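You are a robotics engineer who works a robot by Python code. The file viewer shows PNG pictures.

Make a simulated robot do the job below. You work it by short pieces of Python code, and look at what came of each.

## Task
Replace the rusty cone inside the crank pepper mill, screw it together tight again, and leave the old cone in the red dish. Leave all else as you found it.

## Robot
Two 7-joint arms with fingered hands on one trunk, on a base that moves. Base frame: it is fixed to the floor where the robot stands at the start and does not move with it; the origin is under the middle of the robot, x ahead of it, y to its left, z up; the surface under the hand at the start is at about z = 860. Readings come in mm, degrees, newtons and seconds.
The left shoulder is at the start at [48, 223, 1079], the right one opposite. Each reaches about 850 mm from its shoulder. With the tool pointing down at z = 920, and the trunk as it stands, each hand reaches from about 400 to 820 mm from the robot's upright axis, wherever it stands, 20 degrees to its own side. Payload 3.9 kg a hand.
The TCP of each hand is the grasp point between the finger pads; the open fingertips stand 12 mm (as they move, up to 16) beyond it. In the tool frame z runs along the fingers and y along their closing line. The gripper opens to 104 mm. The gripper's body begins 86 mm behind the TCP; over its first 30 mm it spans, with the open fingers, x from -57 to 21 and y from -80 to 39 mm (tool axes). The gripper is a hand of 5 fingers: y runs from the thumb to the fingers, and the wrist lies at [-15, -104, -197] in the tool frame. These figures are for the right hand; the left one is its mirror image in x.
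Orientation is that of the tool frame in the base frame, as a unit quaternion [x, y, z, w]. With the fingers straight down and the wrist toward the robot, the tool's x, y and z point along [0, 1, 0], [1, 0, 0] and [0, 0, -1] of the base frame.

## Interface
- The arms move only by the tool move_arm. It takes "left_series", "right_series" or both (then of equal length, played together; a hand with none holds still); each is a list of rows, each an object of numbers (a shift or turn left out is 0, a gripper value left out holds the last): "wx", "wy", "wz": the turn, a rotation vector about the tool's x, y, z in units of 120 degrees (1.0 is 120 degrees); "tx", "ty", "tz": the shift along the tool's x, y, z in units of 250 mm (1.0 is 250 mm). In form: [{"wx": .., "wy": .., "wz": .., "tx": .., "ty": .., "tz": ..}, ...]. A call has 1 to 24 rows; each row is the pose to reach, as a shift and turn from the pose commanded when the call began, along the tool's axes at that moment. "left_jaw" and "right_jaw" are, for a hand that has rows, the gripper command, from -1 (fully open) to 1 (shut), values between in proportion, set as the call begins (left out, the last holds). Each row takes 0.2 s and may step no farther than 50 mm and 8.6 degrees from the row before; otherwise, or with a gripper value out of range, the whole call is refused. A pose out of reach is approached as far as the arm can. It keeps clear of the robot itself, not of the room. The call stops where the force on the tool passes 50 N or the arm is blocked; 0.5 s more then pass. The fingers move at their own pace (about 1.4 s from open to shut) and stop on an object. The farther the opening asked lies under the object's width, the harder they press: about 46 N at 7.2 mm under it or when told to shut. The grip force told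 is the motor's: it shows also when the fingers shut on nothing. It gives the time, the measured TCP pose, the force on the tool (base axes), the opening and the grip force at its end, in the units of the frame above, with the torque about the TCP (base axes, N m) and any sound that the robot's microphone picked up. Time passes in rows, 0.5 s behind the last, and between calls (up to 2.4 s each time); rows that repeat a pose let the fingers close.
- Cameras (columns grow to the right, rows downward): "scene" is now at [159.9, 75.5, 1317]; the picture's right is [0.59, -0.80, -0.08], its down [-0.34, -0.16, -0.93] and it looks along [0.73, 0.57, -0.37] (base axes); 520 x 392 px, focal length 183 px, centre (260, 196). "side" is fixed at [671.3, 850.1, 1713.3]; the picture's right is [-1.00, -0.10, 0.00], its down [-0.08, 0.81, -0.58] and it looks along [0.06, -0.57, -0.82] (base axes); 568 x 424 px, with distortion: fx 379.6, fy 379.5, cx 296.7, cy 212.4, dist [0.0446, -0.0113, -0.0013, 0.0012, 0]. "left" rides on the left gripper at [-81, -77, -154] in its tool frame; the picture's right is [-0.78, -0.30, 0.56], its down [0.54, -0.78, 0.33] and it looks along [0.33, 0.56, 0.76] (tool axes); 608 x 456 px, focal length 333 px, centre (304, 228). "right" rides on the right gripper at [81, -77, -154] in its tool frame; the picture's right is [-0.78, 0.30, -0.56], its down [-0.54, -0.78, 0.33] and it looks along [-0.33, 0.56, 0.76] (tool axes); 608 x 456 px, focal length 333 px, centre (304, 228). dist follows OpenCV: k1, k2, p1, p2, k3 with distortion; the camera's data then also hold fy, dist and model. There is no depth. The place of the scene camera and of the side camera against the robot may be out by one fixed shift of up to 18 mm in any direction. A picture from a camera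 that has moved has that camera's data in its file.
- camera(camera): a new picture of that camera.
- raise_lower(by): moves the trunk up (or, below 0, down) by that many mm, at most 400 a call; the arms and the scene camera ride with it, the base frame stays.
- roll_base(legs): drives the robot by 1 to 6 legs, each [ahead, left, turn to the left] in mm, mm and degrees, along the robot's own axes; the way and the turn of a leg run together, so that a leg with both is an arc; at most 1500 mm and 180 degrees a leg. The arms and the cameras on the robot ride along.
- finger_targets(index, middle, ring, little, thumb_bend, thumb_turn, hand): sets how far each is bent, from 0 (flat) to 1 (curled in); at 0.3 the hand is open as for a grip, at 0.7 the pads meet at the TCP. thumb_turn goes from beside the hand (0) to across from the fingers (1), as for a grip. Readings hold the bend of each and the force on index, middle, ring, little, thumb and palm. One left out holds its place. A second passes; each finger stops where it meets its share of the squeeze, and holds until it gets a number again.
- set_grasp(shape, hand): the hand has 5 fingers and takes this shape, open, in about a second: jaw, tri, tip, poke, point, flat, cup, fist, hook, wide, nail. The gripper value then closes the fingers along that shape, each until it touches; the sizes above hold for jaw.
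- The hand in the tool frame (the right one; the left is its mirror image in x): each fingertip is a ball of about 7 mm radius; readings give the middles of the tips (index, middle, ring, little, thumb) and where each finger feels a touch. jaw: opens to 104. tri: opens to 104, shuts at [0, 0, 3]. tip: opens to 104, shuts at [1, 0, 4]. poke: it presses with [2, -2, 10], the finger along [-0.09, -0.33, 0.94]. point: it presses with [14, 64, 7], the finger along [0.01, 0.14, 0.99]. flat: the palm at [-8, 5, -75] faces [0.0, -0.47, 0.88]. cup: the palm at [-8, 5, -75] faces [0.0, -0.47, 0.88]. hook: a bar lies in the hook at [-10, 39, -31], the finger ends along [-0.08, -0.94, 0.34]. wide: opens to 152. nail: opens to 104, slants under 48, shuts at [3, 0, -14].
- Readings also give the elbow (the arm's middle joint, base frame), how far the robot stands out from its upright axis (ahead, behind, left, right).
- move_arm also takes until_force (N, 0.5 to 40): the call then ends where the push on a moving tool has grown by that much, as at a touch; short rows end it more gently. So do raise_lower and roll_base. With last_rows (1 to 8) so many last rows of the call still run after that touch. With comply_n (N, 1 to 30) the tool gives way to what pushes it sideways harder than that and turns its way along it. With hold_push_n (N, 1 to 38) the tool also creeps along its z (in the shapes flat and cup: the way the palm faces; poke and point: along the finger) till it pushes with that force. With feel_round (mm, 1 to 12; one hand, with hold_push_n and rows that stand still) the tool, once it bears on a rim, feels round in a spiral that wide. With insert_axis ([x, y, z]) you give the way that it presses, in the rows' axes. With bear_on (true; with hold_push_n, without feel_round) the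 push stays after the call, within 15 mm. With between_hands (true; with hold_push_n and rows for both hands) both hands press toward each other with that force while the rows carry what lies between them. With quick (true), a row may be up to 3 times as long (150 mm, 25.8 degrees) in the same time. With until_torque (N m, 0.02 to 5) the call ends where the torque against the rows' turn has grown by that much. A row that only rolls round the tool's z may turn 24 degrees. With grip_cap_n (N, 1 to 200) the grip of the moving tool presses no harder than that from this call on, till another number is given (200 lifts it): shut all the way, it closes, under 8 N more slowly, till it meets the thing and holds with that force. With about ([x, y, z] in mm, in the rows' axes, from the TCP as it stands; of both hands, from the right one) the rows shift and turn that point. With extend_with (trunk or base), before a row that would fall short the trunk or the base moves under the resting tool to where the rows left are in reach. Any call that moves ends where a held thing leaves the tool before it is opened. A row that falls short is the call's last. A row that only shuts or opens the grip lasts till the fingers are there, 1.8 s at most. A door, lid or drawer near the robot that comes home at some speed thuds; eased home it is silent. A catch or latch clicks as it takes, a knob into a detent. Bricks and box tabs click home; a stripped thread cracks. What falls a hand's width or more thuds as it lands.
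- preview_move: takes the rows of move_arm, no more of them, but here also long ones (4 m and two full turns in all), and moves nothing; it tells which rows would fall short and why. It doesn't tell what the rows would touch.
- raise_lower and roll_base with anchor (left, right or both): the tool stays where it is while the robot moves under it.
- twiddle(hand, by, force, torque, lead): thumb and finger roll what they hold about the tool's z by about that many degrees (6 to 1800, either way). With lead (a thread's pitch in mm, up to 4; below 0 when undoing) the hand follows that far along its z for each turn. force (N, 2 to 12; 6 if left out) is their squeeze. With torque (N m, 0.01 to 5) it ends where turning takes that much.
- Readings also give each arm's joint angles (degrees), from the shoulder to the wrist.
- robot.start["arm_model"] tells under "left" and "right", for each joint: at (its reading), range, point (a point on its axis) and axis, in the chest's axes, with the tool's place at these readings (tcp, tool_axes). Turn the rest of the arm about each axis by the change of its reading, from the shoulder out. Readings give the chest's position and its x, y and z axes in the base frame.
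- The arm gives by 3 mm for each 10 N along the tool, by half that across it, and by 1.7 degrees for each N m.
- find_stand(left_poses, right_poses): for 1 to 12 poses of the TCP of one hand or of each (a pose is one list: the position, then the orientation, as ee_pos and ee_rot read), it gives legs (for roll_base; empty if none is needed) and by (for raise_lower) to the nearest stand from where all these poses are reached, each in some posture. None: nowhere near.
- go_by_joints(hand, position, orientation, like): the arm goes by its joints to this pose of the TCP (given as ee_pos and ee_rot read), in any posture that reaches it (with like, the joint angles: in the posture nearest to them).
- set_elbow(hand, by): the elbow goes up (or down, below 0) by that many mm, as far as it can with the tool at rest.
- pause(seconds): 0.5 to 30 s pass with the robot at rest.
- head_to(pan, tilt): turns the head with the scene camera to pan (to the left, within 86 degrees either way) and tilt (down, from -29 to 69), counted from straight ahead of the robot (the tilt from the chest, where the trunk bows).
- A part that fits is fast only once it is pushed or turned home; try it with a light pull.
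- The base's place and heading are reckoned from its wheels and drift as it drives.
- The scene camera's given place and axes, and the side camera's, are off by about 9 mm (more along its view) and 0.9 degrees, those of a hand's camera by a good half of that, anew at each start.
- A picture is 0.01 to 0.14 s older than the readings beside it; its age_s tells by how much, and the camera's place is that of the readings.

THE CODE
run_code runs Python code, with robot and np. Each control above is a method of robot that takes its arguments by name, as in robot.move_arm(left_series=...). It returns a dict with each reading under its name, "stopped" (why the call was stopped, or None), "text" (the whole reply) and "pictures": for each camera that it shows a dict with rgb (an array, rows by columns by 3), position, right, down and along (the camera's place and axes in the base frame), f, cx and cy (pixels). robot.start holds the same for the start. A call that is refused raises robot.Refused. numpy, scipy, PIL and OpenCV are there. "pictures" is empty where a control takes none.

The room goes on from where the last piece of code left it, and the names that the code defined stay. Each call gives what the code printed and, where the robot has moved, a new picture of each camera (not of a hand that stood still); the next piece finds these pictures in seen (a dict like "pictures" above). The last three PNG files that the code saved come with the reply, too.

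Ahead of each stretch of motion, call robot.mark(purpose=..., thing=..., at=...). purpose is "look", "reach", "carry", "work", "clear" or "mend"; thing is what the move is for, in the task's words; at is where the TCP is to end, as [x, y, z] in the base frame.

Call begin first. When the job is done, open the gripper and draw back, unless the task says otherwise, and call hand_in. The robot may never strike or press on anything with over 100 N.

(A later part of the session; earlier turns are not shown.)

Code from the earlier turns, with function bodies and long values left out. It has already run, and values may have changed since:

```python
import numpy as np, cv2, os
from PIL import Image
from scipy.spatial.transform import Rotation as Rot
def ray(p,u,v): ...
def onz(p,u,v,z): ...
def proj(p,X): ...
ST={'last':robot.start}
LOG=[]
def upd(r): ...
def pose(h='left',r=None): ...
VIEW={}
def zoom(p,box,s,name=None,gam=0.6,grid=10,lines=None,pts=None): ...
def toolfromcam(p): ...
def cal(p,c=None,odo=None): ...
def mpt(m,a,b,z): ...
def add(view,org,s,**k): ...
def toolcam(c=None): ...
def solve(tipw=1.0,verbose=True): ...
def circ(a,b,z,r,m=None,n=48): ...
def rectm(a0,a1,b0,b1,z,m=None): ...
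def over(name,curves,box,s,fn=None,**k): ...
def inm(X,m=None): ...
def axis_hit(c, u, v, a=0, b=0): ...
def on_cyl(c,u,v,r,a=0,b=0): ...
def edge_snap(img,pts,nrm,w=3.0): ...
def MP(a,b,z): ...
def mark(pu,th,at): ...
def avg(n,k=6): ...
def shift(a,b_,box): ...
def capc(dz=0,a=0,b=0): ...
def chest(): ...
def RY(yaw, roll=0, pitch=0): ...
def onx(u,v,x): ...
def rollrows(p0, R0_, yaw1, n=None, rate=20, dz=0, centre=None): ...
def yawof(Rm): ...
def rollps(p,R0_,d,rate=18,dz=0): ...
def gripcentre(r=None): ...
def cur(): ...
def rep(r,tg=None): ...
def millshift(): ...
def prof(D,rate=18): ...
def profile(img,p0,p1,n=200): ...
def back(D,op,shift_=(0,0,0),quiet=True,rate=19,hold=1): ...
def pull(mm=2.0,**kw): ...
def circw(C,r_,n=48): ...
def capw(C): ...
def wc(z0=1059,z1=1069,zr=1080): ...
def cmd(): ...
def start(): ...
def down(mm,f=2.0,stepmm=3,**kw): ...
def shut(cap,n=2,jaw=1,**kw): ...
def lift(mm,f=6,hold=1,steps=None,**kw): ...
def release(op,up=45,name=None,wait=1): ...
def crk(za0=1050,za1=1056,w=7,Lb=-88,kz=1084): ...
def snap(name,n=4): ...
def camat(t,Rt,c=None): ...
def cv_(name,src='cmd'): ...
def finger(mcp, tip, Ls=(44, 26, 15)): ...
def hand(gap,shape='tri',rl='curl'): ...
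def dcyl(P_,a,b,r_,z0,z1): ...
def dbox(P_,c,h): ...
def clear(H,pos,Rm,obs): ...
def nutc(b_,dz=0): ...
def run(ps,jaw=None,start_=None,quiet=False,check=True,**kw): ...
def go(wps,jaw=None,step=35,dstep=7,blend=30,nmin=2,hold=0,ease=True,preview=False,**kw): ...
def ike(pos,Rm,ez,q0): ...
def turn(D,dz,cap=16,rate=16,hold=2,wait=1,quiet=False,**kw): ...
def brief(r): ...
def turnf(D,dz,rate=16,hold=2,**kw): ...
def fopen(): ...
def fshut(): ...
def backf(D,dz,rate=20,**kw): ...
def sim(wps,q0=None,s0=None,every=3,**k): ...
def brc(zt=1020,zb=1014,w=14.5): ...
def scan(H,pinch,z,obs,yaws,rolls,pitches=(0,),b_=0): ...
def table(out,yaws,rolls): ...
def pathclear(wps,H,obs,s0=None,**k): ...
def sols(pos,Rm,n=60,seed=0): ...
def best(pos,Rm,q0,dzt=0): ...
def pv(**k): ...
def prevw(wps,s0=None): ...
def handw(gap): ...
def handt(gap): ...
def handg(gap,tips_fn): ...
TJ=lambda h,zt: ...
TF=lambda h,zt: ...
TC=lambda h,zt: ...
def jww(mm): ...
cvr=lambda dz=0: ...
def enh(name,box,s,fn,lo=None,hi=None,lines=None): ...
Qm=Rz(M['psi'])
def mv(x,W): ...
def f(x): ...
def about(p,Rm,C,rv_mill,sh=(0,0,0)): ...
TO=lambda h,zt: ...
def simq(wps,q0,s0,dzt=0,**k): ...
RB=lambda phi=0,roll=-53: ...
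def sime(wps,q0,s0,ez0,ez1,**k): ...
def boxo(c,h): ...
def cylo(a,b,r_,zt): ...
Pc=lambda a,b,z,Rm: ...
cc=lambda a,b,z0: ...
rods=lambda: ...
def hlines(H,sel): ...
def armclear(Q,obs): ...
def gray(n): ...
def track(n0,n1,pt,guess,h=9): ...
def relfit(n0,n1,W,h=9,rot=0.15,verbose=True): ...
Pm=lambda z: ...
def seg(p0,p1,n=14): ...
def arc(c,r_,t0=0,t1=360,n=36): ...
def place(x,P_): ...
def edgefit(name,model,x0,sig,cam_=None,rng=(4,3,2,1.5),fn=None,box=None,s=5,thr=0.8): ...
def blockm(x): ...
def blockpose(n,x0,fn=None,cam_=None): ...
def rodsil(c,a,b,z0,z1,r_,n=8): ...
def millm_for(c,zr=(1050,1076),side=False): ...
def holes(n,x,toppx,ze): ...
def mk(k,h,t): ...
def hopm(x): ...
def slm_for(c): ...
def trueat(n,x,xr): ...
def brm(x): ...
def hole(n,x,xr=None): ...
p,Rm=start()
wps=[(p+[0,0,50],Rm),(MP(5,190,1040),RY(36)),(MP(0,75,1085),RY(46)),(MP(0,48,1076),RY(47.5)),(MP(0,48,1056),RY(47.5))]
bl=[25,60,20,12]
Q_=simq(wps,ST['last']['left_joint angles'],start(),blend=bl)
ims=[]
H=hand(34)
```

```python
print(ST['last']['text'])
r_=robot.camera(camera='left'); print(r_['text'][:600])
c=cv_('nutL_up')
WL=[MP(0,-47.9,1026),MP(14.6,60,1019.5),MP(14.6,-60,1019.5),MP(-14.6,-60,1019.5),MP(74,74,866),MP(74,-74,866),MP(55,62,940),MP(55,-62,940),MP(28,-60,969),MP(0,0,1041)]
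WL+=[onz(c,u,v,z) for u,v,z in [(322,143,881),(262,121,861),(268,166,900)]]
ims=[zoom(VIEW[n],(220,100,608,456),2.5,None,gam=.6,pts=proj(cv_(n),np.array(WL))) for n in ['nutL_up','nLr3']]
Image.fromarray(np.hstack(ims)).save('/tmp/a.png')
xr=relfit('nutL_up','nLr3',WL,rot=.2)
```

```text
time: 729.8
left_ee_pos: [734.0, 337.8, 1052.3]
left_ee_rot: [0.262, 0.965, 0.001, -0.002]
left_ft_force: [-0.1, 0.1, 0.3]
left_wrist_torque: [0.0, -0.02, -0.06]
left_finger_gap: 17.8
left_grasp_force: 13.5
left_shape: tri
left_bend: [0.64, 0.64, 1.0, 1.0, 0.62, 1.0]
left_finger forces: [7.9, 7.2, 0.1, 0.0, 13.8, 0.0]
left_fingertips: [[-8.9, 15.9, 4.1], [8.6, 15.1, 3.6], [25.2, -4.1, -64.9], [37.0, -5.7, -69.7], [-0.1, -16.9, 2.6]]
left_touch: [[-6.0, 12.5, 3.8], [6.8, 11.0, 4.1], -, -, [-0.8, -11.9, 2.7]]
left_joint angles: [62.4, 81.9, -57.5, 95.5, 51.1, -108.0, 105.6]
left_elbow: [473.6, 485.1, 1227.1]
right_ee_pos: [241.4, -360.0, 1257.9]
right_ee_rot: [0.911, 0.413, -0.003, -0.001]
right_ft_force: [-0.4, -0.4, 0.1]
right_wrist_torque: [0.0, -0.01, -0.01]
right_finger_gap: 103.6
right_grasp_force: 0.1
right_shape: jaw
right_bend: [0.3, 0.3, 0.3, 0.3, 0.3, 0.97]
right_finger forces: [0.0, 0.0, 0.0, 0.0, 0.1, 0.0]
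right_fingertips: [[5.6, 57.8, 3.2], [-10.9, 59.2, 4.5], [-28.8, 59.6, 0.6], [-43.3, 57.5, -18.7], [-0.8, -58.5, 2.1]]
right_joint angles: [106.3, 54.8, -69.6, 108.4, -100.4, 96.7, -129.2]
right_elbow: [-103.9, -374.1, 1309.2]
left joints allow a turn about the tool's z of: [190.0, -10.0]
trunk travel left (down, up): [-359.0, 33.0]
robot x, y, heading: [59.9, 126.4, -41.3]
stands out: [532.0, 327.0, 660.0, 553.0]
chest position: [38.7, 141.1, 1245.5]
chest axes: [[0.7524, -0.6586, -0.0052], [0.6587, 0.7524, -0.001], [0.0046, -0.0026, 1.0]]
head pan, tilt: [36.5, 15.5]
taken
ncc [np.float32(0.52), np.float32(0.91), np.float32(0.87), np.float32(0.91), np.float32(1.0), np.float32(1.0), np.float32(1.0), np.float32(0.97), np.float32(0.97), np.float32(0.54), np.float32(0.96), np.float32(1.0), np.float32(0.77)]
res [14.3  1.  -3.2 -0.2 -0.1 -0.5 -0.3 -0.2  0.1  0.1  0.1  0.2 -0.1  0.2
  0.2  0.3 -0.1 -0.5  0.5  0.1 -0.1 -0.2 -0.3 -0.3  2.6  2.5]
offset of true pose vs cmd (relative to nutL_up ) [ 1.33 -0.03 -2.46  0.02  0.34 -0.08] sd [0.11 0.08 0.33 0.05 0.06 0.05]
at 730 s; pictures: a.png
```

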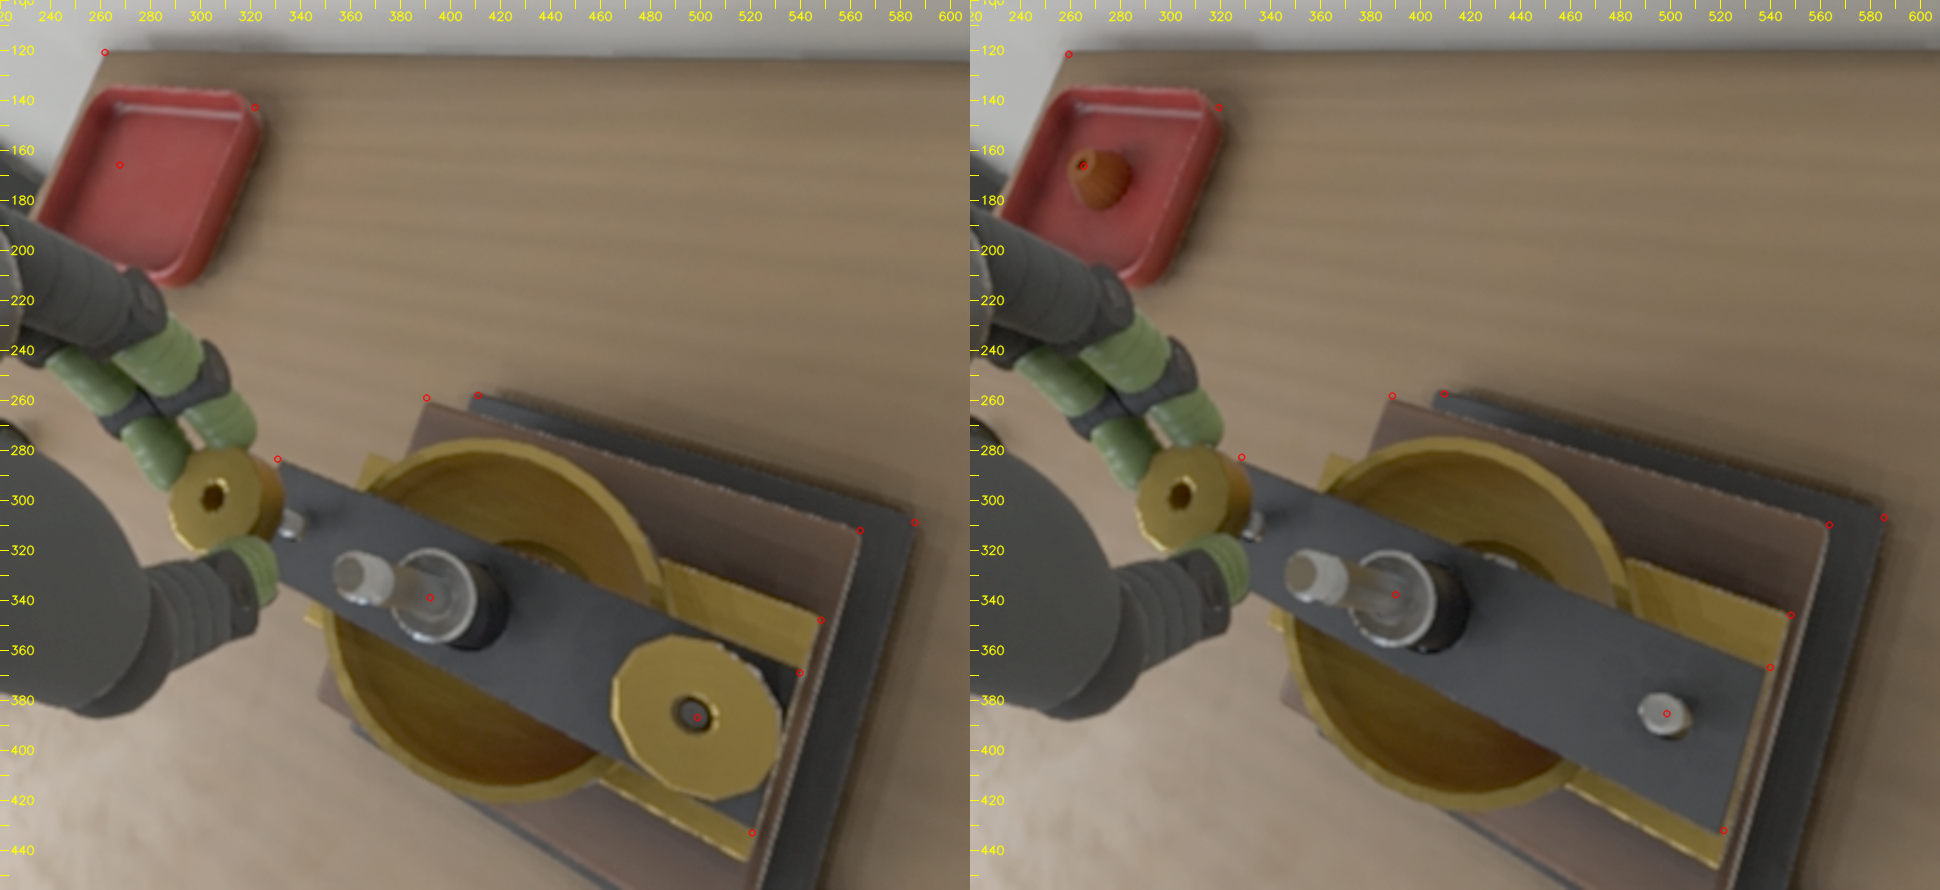

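```python
def nutm(x):
    r0,h,rh=x[6:9]
    return [arc((0,0,0),r0,100,200,14),arc((0,0,0),rh,n=20)]
def darkc(name,guess,R_=6.5):
    g=VIEW[name]['rgb'].astype(float)[...,:2].sum(-1); u,v=guess
    for _ in range(3):
        Y,X=np.mgrid[:g.shape[0],:g.shape[1]]; d=np.hypot(X+.5-u,Y+.5-v); m=d<R_
        bg=np.median(g[(d>R_+2)&(d<R_+5)]); w=np.clip(bg*0.85-g,0,bg*.25)*m
        u,v=((X+.5)*w).sum()/w.sum(),((Y+.5)*w).sum()/w.sum()
    return np.array([u,v])
WL2=[WL[i] for i in (1,2,3,4,5,6,7,8,10,11)]
out={}
for n in ['nutL_free','nutL_up','nLr3']:
    xr=relfit('nutL_up',n,WL2,rot=.2,verbose=False) if n!='nutL_up' else np.zeros(6)
    uvh=darkc(n,(304.5,299)); t=inm(VIEW[n]['cmd'][0]); X=inm(onz(cv_(n),*uvh,t[2]-0.2))
    out[n]=trueat(n,X,xr); print(n,uvh.round(2),(X-t).round(2),out[n].round(2))
```

```text
offset of true pose vs cmd (relative to nutL_up ) [ 0.19  0.75  1.12 -0.01  0.18  0.03] sd [0.15 0.05 0.49 0.05 0.09 0.04]
nutL_free [305.24 299.53] [ 0.51 -0.47 -0.2 ] [   0.68   48.26 1041.62]
nutL_up [305.2  299.46] [ 0.54 -0.43 -0.2 ] [   0.51   47.55 1058.5 ]
offset of true pose vs cmd (relative to nutL_up ) [ 1.5   0.07 -1.63 -0.03  0.43 -0.09] sd [0.14 0.06 0.4  0.04 0.08 0.04]
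nLr3 [304.11 298.87] [ 0.58  0.42 -0.2 ] [   2.1    48.46 1053.87]
at 730 s; pictures: none, as the robot has not moved
```

```python
ps=[(MP(-0.6,48,1054),RY(47.5))]+[(MP(-1.0,48.0,z),RY(47.5)) for z in (1052,1049.5,1047,1045,1043.5,1042,1040.5,1039,1037.5,1036.5,1035.5)]
r=run(ps,until_force=2.5); snap('nLr4')
def nutpos(n,ref='nutL_up',W_=None):
    xr=relfit(ref,n,W_ if W_ is not None else WL2,rot=.2,verbose=False)
    uvh=darkc(n,(304.5,299)); t=inm(VIEW[n]['cmd'][0]); X=inm(onz(cv_(n),*uvh,t[2]-0.2))
    print(n,uvh.round(2),(X-t).round(2),trueat(n,X,xr).round(2))
nutpos('nLr4')
ims=[zoom(VIEW[n],(270,260,400,350),6,None,gam=.5) for n in ['nutL_free','nLr4']]
Image.fromarray(np.hstack(ims)).save('/tmp/a.png')
```

```text
t 733.0 stop stopped in row 12 (left hand): the force on the tool changed by as much as was asked; the commanded pose now lies on the row's line, as far along as the tool got | mill [  -0.23   47.08 1036.39] yaw 47.4 err [ 0.77 -0.92  0.89] rot [ 0.14  0.09 -0.11] F [1.57 1.6  1.8 ]  Tq [ 0.01 -0.03  0.  ] gap 17.8 gf 14.6 ff [8.1, 8.0, 0.1, 0.0, 12.9, 0.1] tips [[-8.4, 14.9, 3.8], [8.6, 15.1, 3.6], [0.0, -17.1, 2.6]] [[-6.7, 11.6, 4.1], [6.3, 11.2, 4.2], None, None, [-0.4, -12.0, 2.7]]
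   > stopped in row 12 (left hand): the force on the tool changed by as much as was asked; the commanded pose now lies on the row's line, as far along as the tool got
   joints [60.4, 82.2, -58.2, 95.8, 51.2, -105.9, 107.4] elbow [ 558.  383. 1222.]
offset of true pose vs cmd (relative to nutL_up ) [ 1.81  0.47  2.92  0.    0.6  -0.19] sd [0.18 0.05 0.6  0.04 0.1  0.04]
nLr4 [303.48 299.4 ] [ 0.16  0.69 -0.2 ] [   0.93   49.2  1039.42]
at 733 s; pictures: scene, left, side, a.png
```

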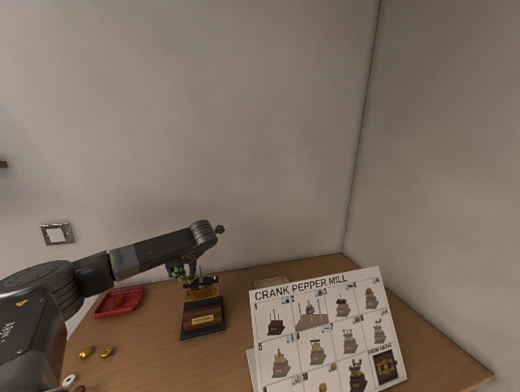

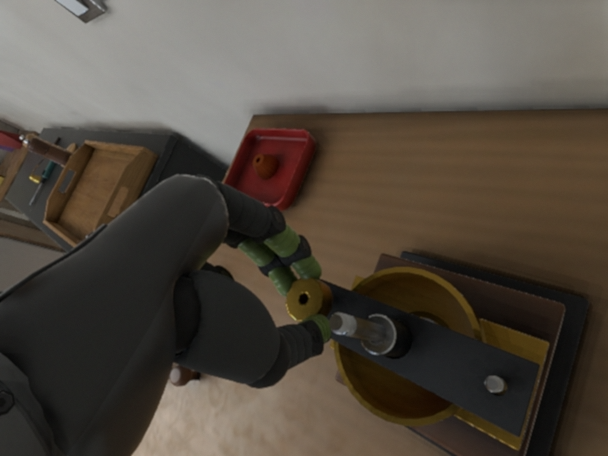

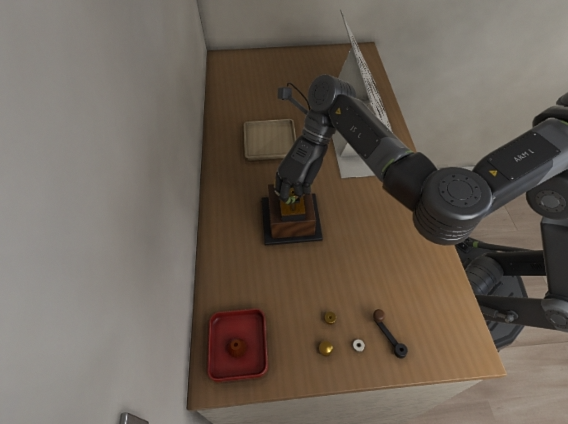

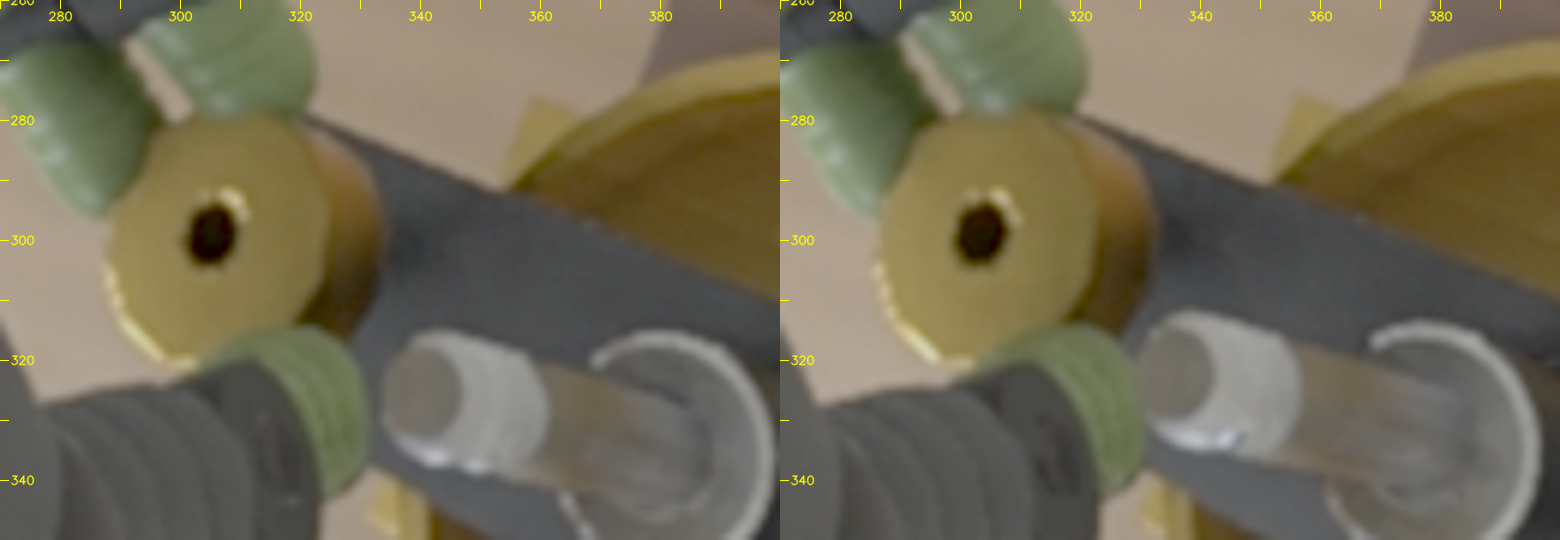

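```python
p,Rm=start(); print(inm(p))
mark('work','left thumb nut',MP(0,48,1033.7))
def turn2(D,dz,sh_mill=(0,0,0),cap=14,rate=16,hold=2,wait=1,jaw=1,**kw):
    p,Rm=start(); s=Rm.T@(Qm@np.array(sh_mill,float))
    base=dict(tx=float(s[0]/250),ty=float(s[1]/250))
    rows=[dict(base,tz=float(s[2]/250))]*wait+[dict(base,wz=float(-D*f_/120),tz=float((s[2]-dz*f_)/250)) for f_ in prof(D,rate)]; rows+=[rows[-1]]*hold
    if jaw is not None: kw.update(left_jaw=jaw,grip_cap_n=cap)
    r=upd(robot.move_arm(left_series=rows,**kw)); brief(r); return r
r=turn2(-92,-0.25,(0.6,0.4,0),until_torque=0.15); snap('nLr5')
print(inm(start()[0]),yawof(start()[1]),r['left_joint angles'])
zoom(VIEW['nLr5'],(260,240,400,360),6,'/tmp/a.png',gam=.5);
```

```text
[  -1.04   48.05 1036.7 ]
t 735.1 None [   0.7   47.5 1036.9] yaw -44.6 Fm [-0.7  1.3  0.9] Tz -0.02 gap 17.4 ff [6.9, 6.5, 0.1, 0.1, 13.4, 0.1] elb 1281 j6 -43.3 []
[  -0.38   48.47 1036.7 ] -44.5076258898751 [58.5, 103.6, -67.9, 95.1, 95.3, -43.3, 1.8]
at 735 s; pictures: scene, left, side, a.png
```

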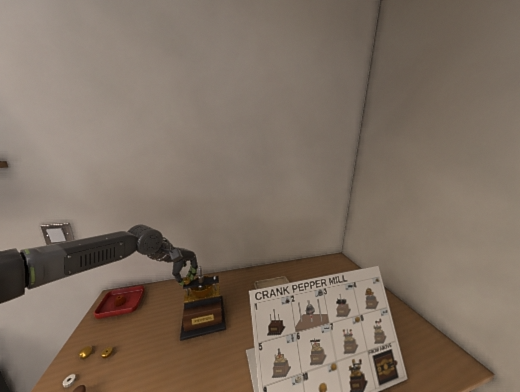

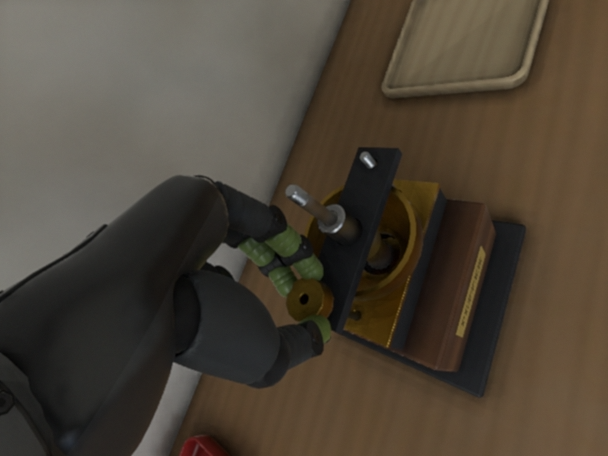

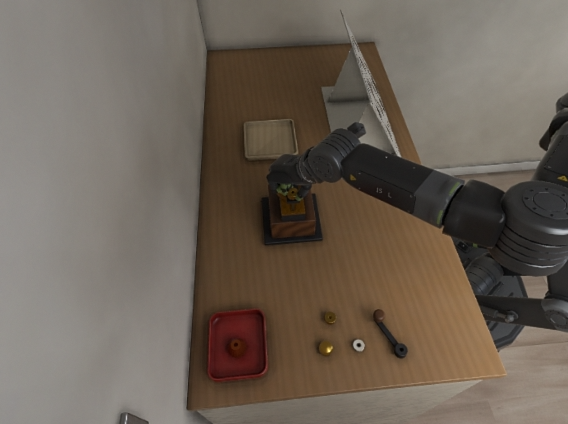

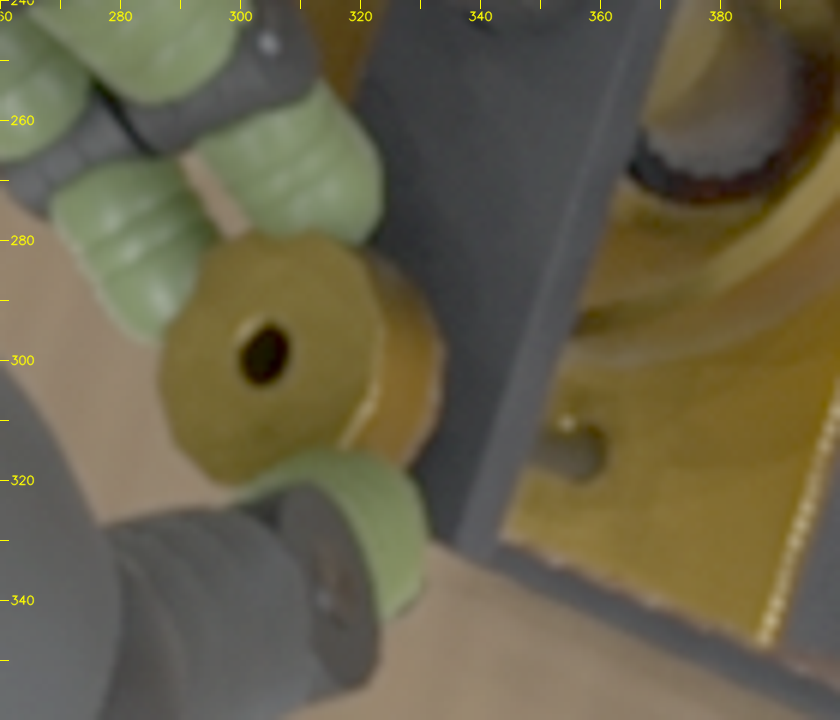

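```python
tot=92
for k in range(4):
    r=back(92,34)
    if r['stopped']: print('back stopped',r['stopped']); break
    r=turn(-92,-0.22,cap=14,until_torque=0.15); tot+=92
    if r['stopped']: break
snap('nLr6'); print(tot,inm(start()[0]),yawof(start()[1]))
def sheetv(ns,box,s,fn,cols=3,gam=.5):
    ims=[zoom(VIEW[n],box,s,None,gam=gam).copy() for n in ns]
    for im,n in zip(ims,ns): cv2.putText(im,n+' z%.1f'%inm(VIEW[n]['cmd'][0])[2],(40,im.shape[0]-10),0,.7,(0,255,255),2)
    while len(ims)%cols: ims.append(ims[0]*0)
    Image.fromarray(np.vstack([np.hstack(ims[i:i+cols]) for i in range(0,len(ims),cols)])).save(fn)
sheetv(['nL0','nLb0','nLb4','nLb8','nLr5','nLr6'],(275,260,375,345),6,'/tmp/a.png')
```

```text
t 741.8 None [  -0.8   49.5 1035.8] yaw -44.5 Fm [ 0.1 -1.8  0.4] Tz 0.0 gap 18.5 ff [6.9, 6.4, 0.0, 0.0, 12.5, 0.0] elb 1289 j6 -42.3 []
t 747.4 None [   0.1   48.6 1035.4] yaw -44.6 Fm [ 1.3 -1.5  0.1] Tz 0.0 gap 17.8 ff [6.2, 5.0, 0.0, 0.0, 8.2, 0.0] elb 1292 j6 -41.9 []
t 753.2 None [  -0.6   48.3 1034.6] yaw -44.8 Fm [ 2.2 -0.6 -0.2] Tz 0.02 gap 17.6 ff [6.6, 7.6, 0.1, 0.0, 11.7, 0.1] elb 1291 j6 -41.0 []
t 759.4 None [  -0.9   48.8 1036.9] yaw -44.4 Fm [ 1.4 -0.4 -0.1] Tz -0.02 gap 19.7 ff [5.7, 7.6, 0.0, 0.1, 11.7, 0.0] elb 1293 j6 -40.6 []
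460 [  -0.37   48.31 1035.7 ] -44.50966770533728
at 759 s; pictures: scene, side, a.png
```

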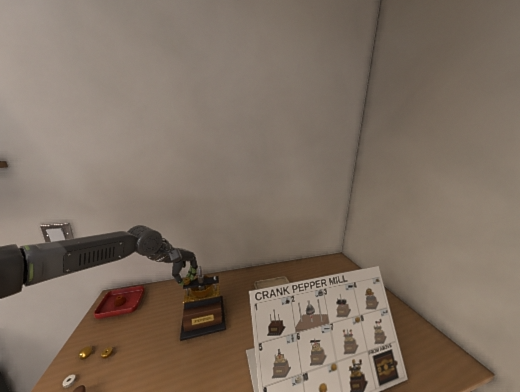

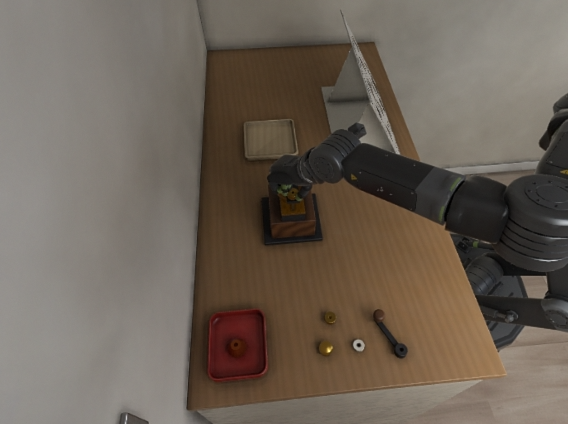

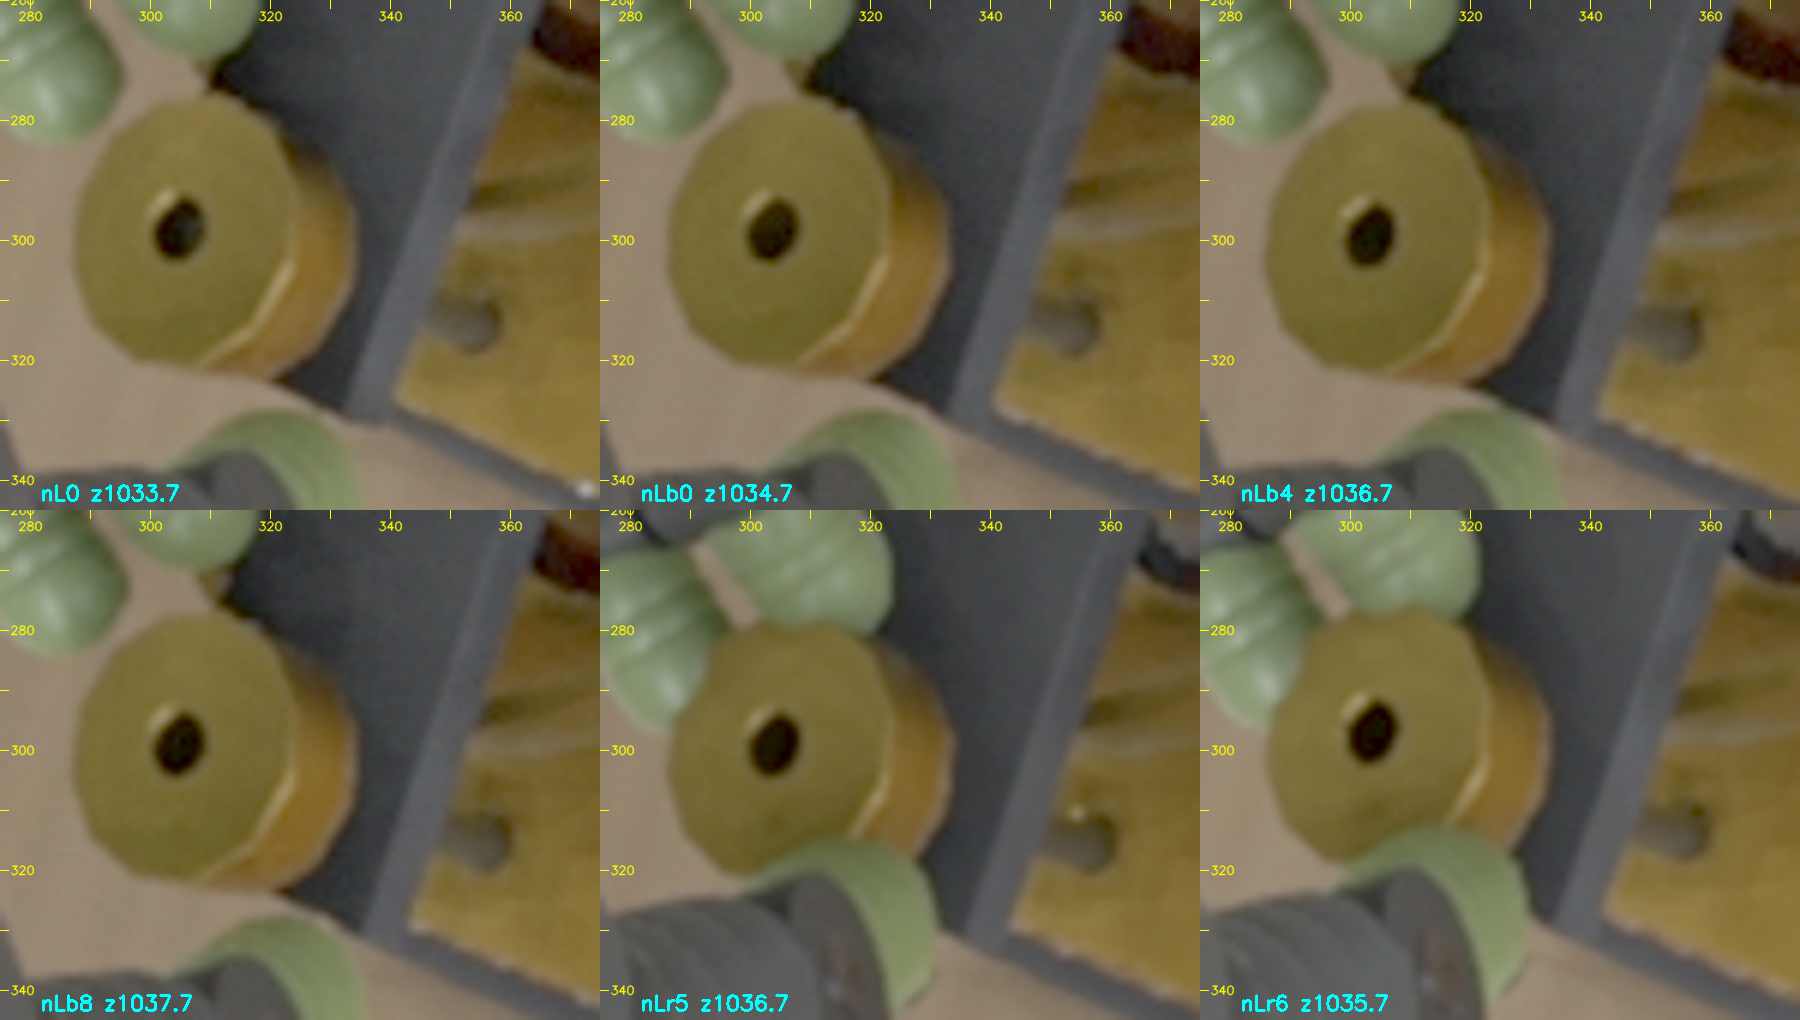

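```python
WN=[MP(0,47.9,969),MP(-14.6,60,1011.5),MP(-14.6,-60,1019.5),MP(14.6,-60,1019.5),MP(-74,-74,861),MP(-74,74,861),MP(-28,60,969),MP(-28,-60,969),MP(-55,-62,940),MP(-55,62,940),MP(112,-225,877)]
def nuth(n,ref,W_,ab,guess=(304.5,299),v=False):
    import io,contextlib
    with contextlib.redirect_stdout(io.StringIO()):
        xr=relfit(ref,n,W_,rot=.3,verbose=False) if n!=ref else np.zeros(6)
    uvh=darkc(n,guess); t1,R1=VIEW[n]['cmd']; c=camat(t1+Qm@xr[:3],Rot.from_rotvec(np.radians(Qm@xr[3:])).as_matrix()@R1)
    o,d=ray(c,*uvh); o=inm(o); d=Qm.T@d; s=((np.array(ab)-o[:2])@d[:2])/(d[:2]@d[:2]); X=o+s*d
    print(n,'nut top',X.round(2),'cam',xr.round(2)); return X
X0=inm(onz(cv_('nL0'),*darkc('nL0',(304.5,299)),1033.9)); print(X0)
for n in ['nL0','nL4','nLb0','nLb4','nLb8','nLc','nLr5','nLr6']: nuth(n,'nL0',WN,X0[:2])
```

```text
[  -0.43   46.89 1033.9 ]
nL0 nut top [  -0.43   46.89 1033.9 ] cam [0. 0. 0. 0. 0. 0.]
nL4 nut top [  -0.43   46.89 1034.65] cam [-0.5  -0.17 -0.13 -0.13  0.16 -0.16]
nLb0 nut top [  -0.41   46.64 1034.87] cam [-0.61 -0.84 -0.09 -0.03  0.13 -0.19]
nLb4 nut top [  -0.42   46.86 1035.71] cam [-0.37 -1.12 -1.85 -0.27  0.09  0.16]
nLb8 nut top [  -0.41   46.64 1036.75] cam [ 0.06 -0.93 -0.99 -0.14  0.15  0.01]
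nLc nut top [  -0.43   46.95 1036.99] cam [-1.26 -1.05 -1.1  -0.21  0.   -0.04]
nLr5 nut top [  -0.41   46.57 1037.85] cam [ 0.94 -1.54 -0.11 -0.22  0.08 -0.12]
nLr6 nut top [  -0.42   46.7  1037.01] cam [ 0.2  -0.25  0.   -0.26  0.07  0.09]
at 759 s; pictures: none, as the robot has not moved
```

```python
for k in range(8):
    r=back(92,34)
    if r['stopped']: print('back stopped',r['stopped']); break
    r=turn(-92,-0.2,cap=14,until_torque=0.15); tot+=92
    if r['stopped']: break
snap('nLr7'); print(tot,inm(start()[0]),yawof(start()[1]),r['left_joint angles'])
nuth('nLr7','nL0',WN,X0[:2]); sheetv(['nL0','nLr7'],(265,250,385,355),6,'/tmp/a.png',cols=2)
```

```text
t 765.2 None [   0.2   49.7 1035.9] yaw -44.7 Fm [ 2.6 -0.2 -1. ] Tz 0.01 gap 18.1 ff [5.8, 7.9, 0.0, 0.1, 10.5, 0.0] elb 1300 j6 -40.2 []
t 771.1 None [   0.5   48.8 1035.6] yaw -44.6 Fm [ 1.8  1.3 -0. ] Tz 0.0 gap 18.9 ff [7.0, 6.8, 0.0, 0.0, 12.6, 0.1] elb 1302 j6 -39.2 []
t 776.9 None [  -0.4   49.  1034.4] yaw -44.6 Fm [ 3.2 -1.3 -1.8] Tz 0.04 gap 17.6 ff [8.3, 7.0, 0.1, 0.0, 11.3, 0.1] elb 1306 j6 -38.7 []
t 783.2 None [   0.6   48.3 1034.9] yaw -44.4 Fm [ 1.  -0.6  0.8] Tz 0.01 gap 18.3 ff [7.3, 7.3, 0.0, 0.0, 12.4, 0.0] elb 1309 j6 -37.2 []
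t 789.0 None [   0.7   48.1 1034.4] yaw -44.7 Fm [ 2.5 -2.8  0. ] Tz 0.01 gap 15.8 ff [9.5, 7.8, 0.0, 0.0, 12.0, 0.0] elb 1317 j6 -36.2 []
t 794.9 None [   1.    48.6 1035. ] yaw -44.7 Fm [ 3.1 -0.2  0. ] Tz 0.04 gap 17.3 ff [7.3, 8.8, 0.1, 0.1, 12.2, 0.1] elb 1312 j6 -37.4 []
t 800.5 None [   0.7   48.6 1034.4] yaw -44.6 Fm [ 2.2 -0.7  0.1] Tz 0.02 gap 18.3 ff [6.8, 8.9, 0.1, 0.1, 11.2, 0.1] elb 1312 j6 -36.9 []
t 806.4 None [   0.4   48.6 1033. ] yaw -44.4 Fm [ 3.9 -0.7  0. ] Tz 0.02 gap 17.0 ff [8.1, 8.4, 0.0, 0.0, 12.2, 0.0] elb 1316 j6 -35.6 []
1196 [  -0.39   48.42 1033.7 ] -44.49793983902481 [37.5, 106.9, -54.6, 95.7, 101.8, -35.6, 0.8]
nLr7 nut top [  -0.42   46.71 1035.16] cam [ 0.69 -1.   -0.4  -0.39 -0.02  0.09]
at 806 s; pictures: scene, side, a.png
```

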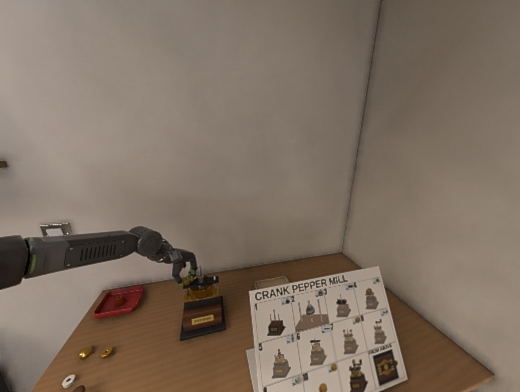

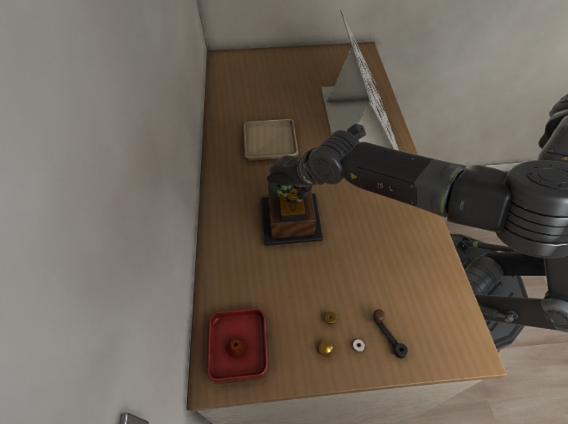

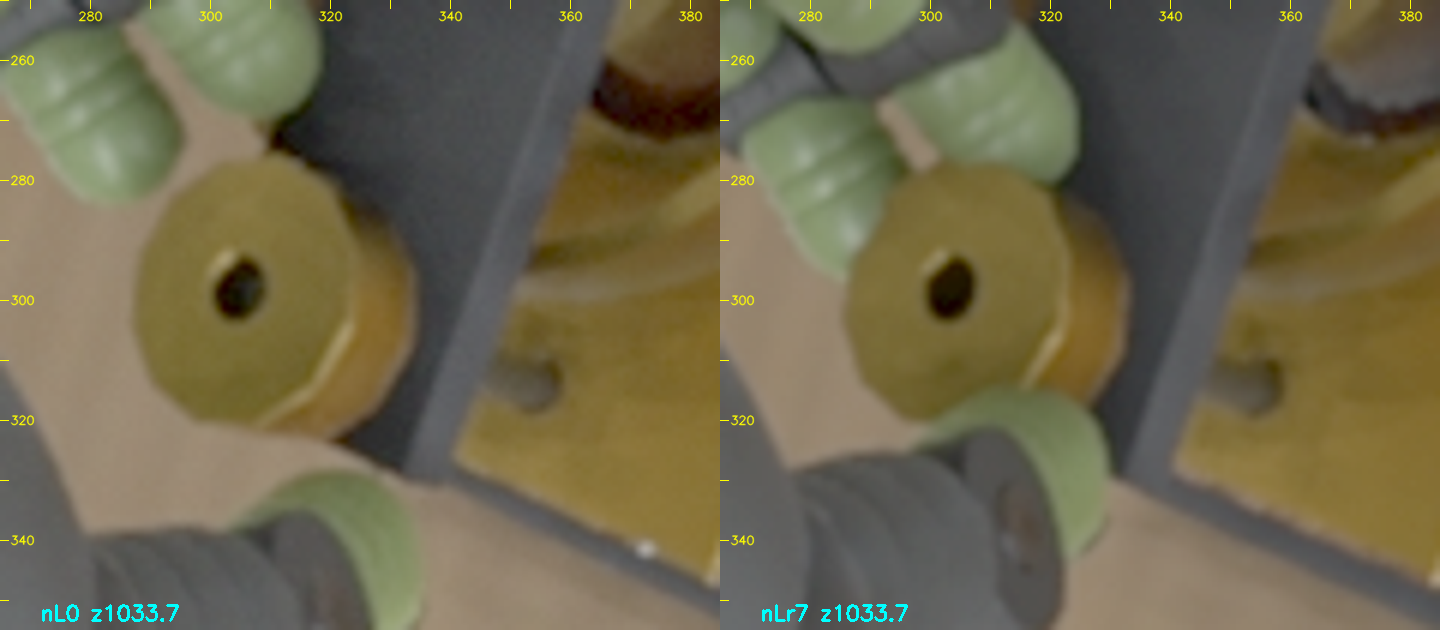

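```python
for k in range(4):
    sh=(0,0,0)
    if k==0:
        p,Rm=start(); sh=Rm.T@(Qm@np.array([0.6,-0.1,0]))
    r=back(92,34,shift_=sh)
    if r['stopped']: print('back stopped',r['stopped']); break
    y0=yawof(start()[1])
    r=turn(-92,-0.1,cap=14,rate=12 if k<2 else 9,until_torque=0.13); tot+=y0-yawof(start()[1])
    if r['stopped']: break
snap('nLr8'); print(tot,inm(start()[0]),yawof(start()[1]),r['left_joint angles'],r['left_wrist_torque'])
if not r['stopped']: nuth('nLr8','nL0',WN,X0[:2])
sheetv(['nL0','nLr8'],(265,250,385,355),6,'/tmp/a.png',cols=2)
```

```text
t 814.1 None [   0.5   48.8 1033.8] yaw -44.3 Fm [ 2.  -0.4  0.9] Tz 0.0 gap 17.3 ff [7.9, 8.4, 0.0, 0.0, 12.6, 0.1] elb 1315 j6 -36.2 []
t 820.3 None [   0.6   47.7 1032.1] yaw -44.4 Fm [ 1.2 -0.2  0. ] Tz 0.02 gap 19.3 ff [3.1, 6.0, 0.0, 0.0, 7.7, 0.1] elb 1308 j6 -37.3 []
t 827.1 None [  -0.1   47.1 1033.1] yaw -44.6 Fm [ 0.4 -1.5  0.3] Tz -0.01 gap 17.2 ff [4.5, 7.0, 0.0, 0.0, 8.7, 0.0] elb 1314 j6 -36.7 []
t 834.1 None [   1.6   48.2 1033.2] yaw -44.4 Fm [ 3.1 -0.5  0.4] Tz 0.05 gap 15.9 ff [7.9, 9.3, 0.0, 0.0, 12.7, 0.1] elb 1310 j6 -37.0 []
1564.0374831040408 [   0.19   48.29 1033.7 ] -44.50643819758611 [39.3, 106.5, -55.3, 95.4, 101.3, -37.0, 0.7] [-0.02, -0.03, 0.05]
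nLr8 nut top [  -0.42   46.73 1034.43] cam [ 0.44 -1.33 -0.39 -0.27  0.25 -0.1 ]
at 834 s; pictures: scene, side, a.png
```

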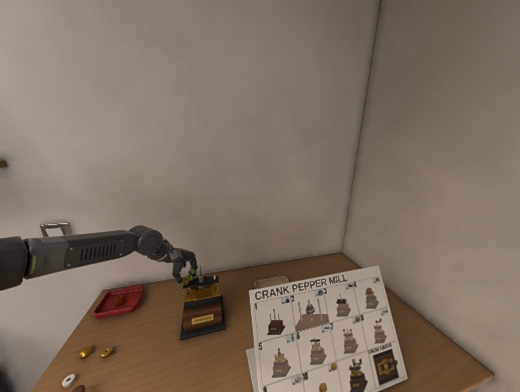

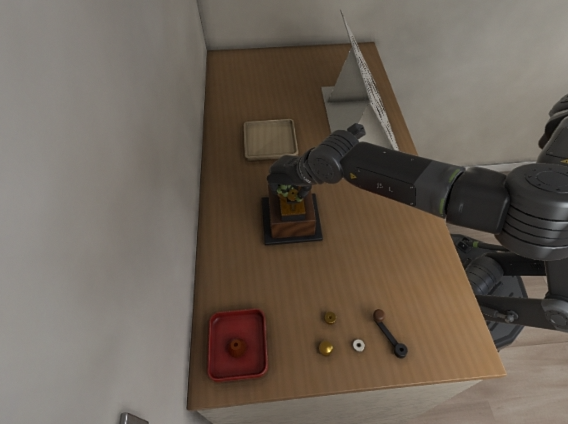

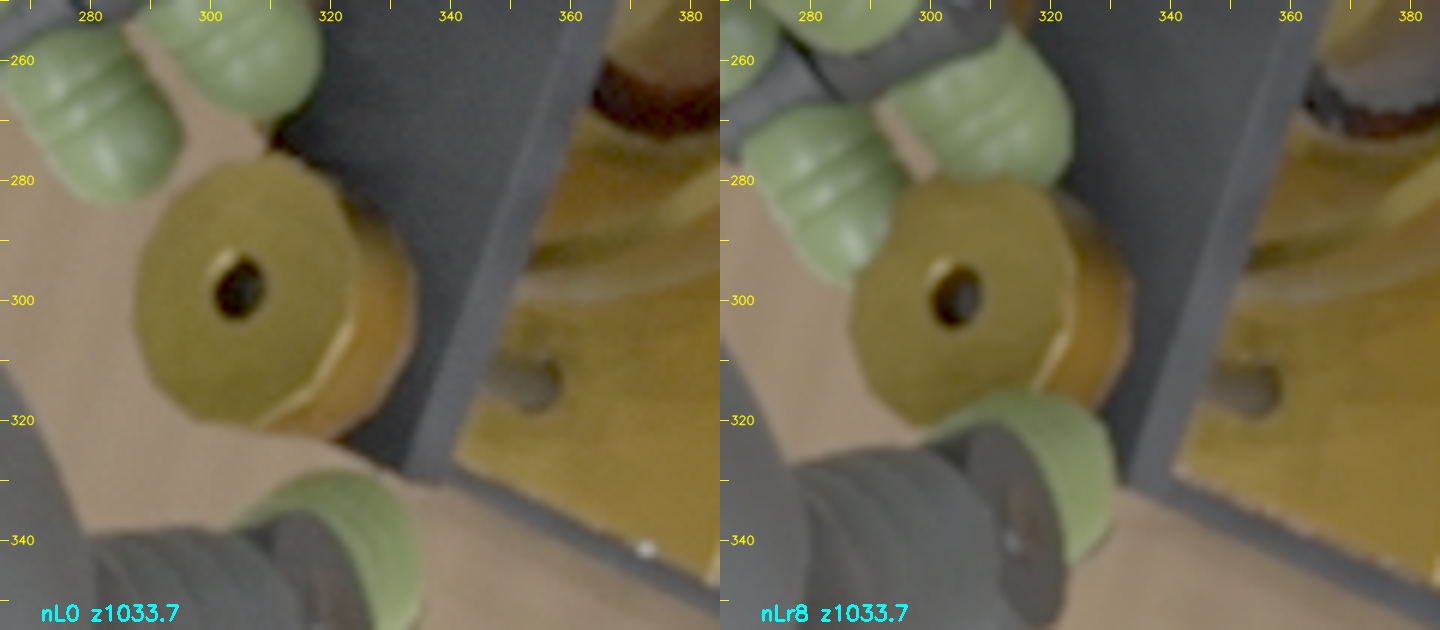

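```python
r=back(92,34); snap('nLr9a')
y0=yawof(start()[1])
r=turn(-92,-0.05,cap=20,rate=7,until_torque=0.13); tot+=y0-yawof(start()[1]); print(r['text'][:400] if r['stopped'] else '')
snap('nLr9'); print(tot,inm(start()[0]),yawof(start()[1]),r['left_joint angles'],r['left_wrist_torque'],r['left_fingertips'])
sheetv(['nLr9a','nLr9'],(265,250,385,355),6,'/tmp/a.png',cols=2)
```

```text
t 843.7 stopped in row 18 (left hand): the torque grew by the amount asked; the commanded pose is now the measured one [   1.7   48.6 1032.6] yaw -43.8 Fm [-0.7 -0.7 -0.2] Tz 0.15 gap 15.5 ff [12.1, 11.2, 0.0, 0.0, 19.8, 0.0] elb 1310 j6 -36.7 []
time: 843.7
left_ee_pos: [734.1, 340.3, 1033.0]
left_ee_rot: [0.873, 0.488, 0.001, 0.004]
left_ft_force: [1.2, 0.2, -0.1]
left_mean force: [-0.49, -0.86, -0.25]
left_wrist_torque: [0.02, -0.06, 0.15]
left_finger_gap: 15.5
left_grasp_force: 20.1
left_shape: tri
left_bend: [0.64, 0.65, 1.0, 1.0, 0.62, 1.0]
left_finger forces: [12.1, 11.2, 0.0, 0.0, 19.8, 0.0]
left_fingertips: [[-9.2, 15.4, 4.8], [9.
1655.5729353201655 [   0.5    47.82 1033.7 ] -44.03069203181923 [40.5, 106.2, -56.4, 95.7, 99.8, -36.7, 2.3] [0.02, -0.06, 0.15] [[-9.2, 15.4, 4.8], [9.6, 14.4, 3.3], [24.7, -4.7, -65.1], [35.8, -5.0, -70.6], [-1.0, -16.9, 2.6]]
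at 844 s; pictures: scene, side, a.png
```

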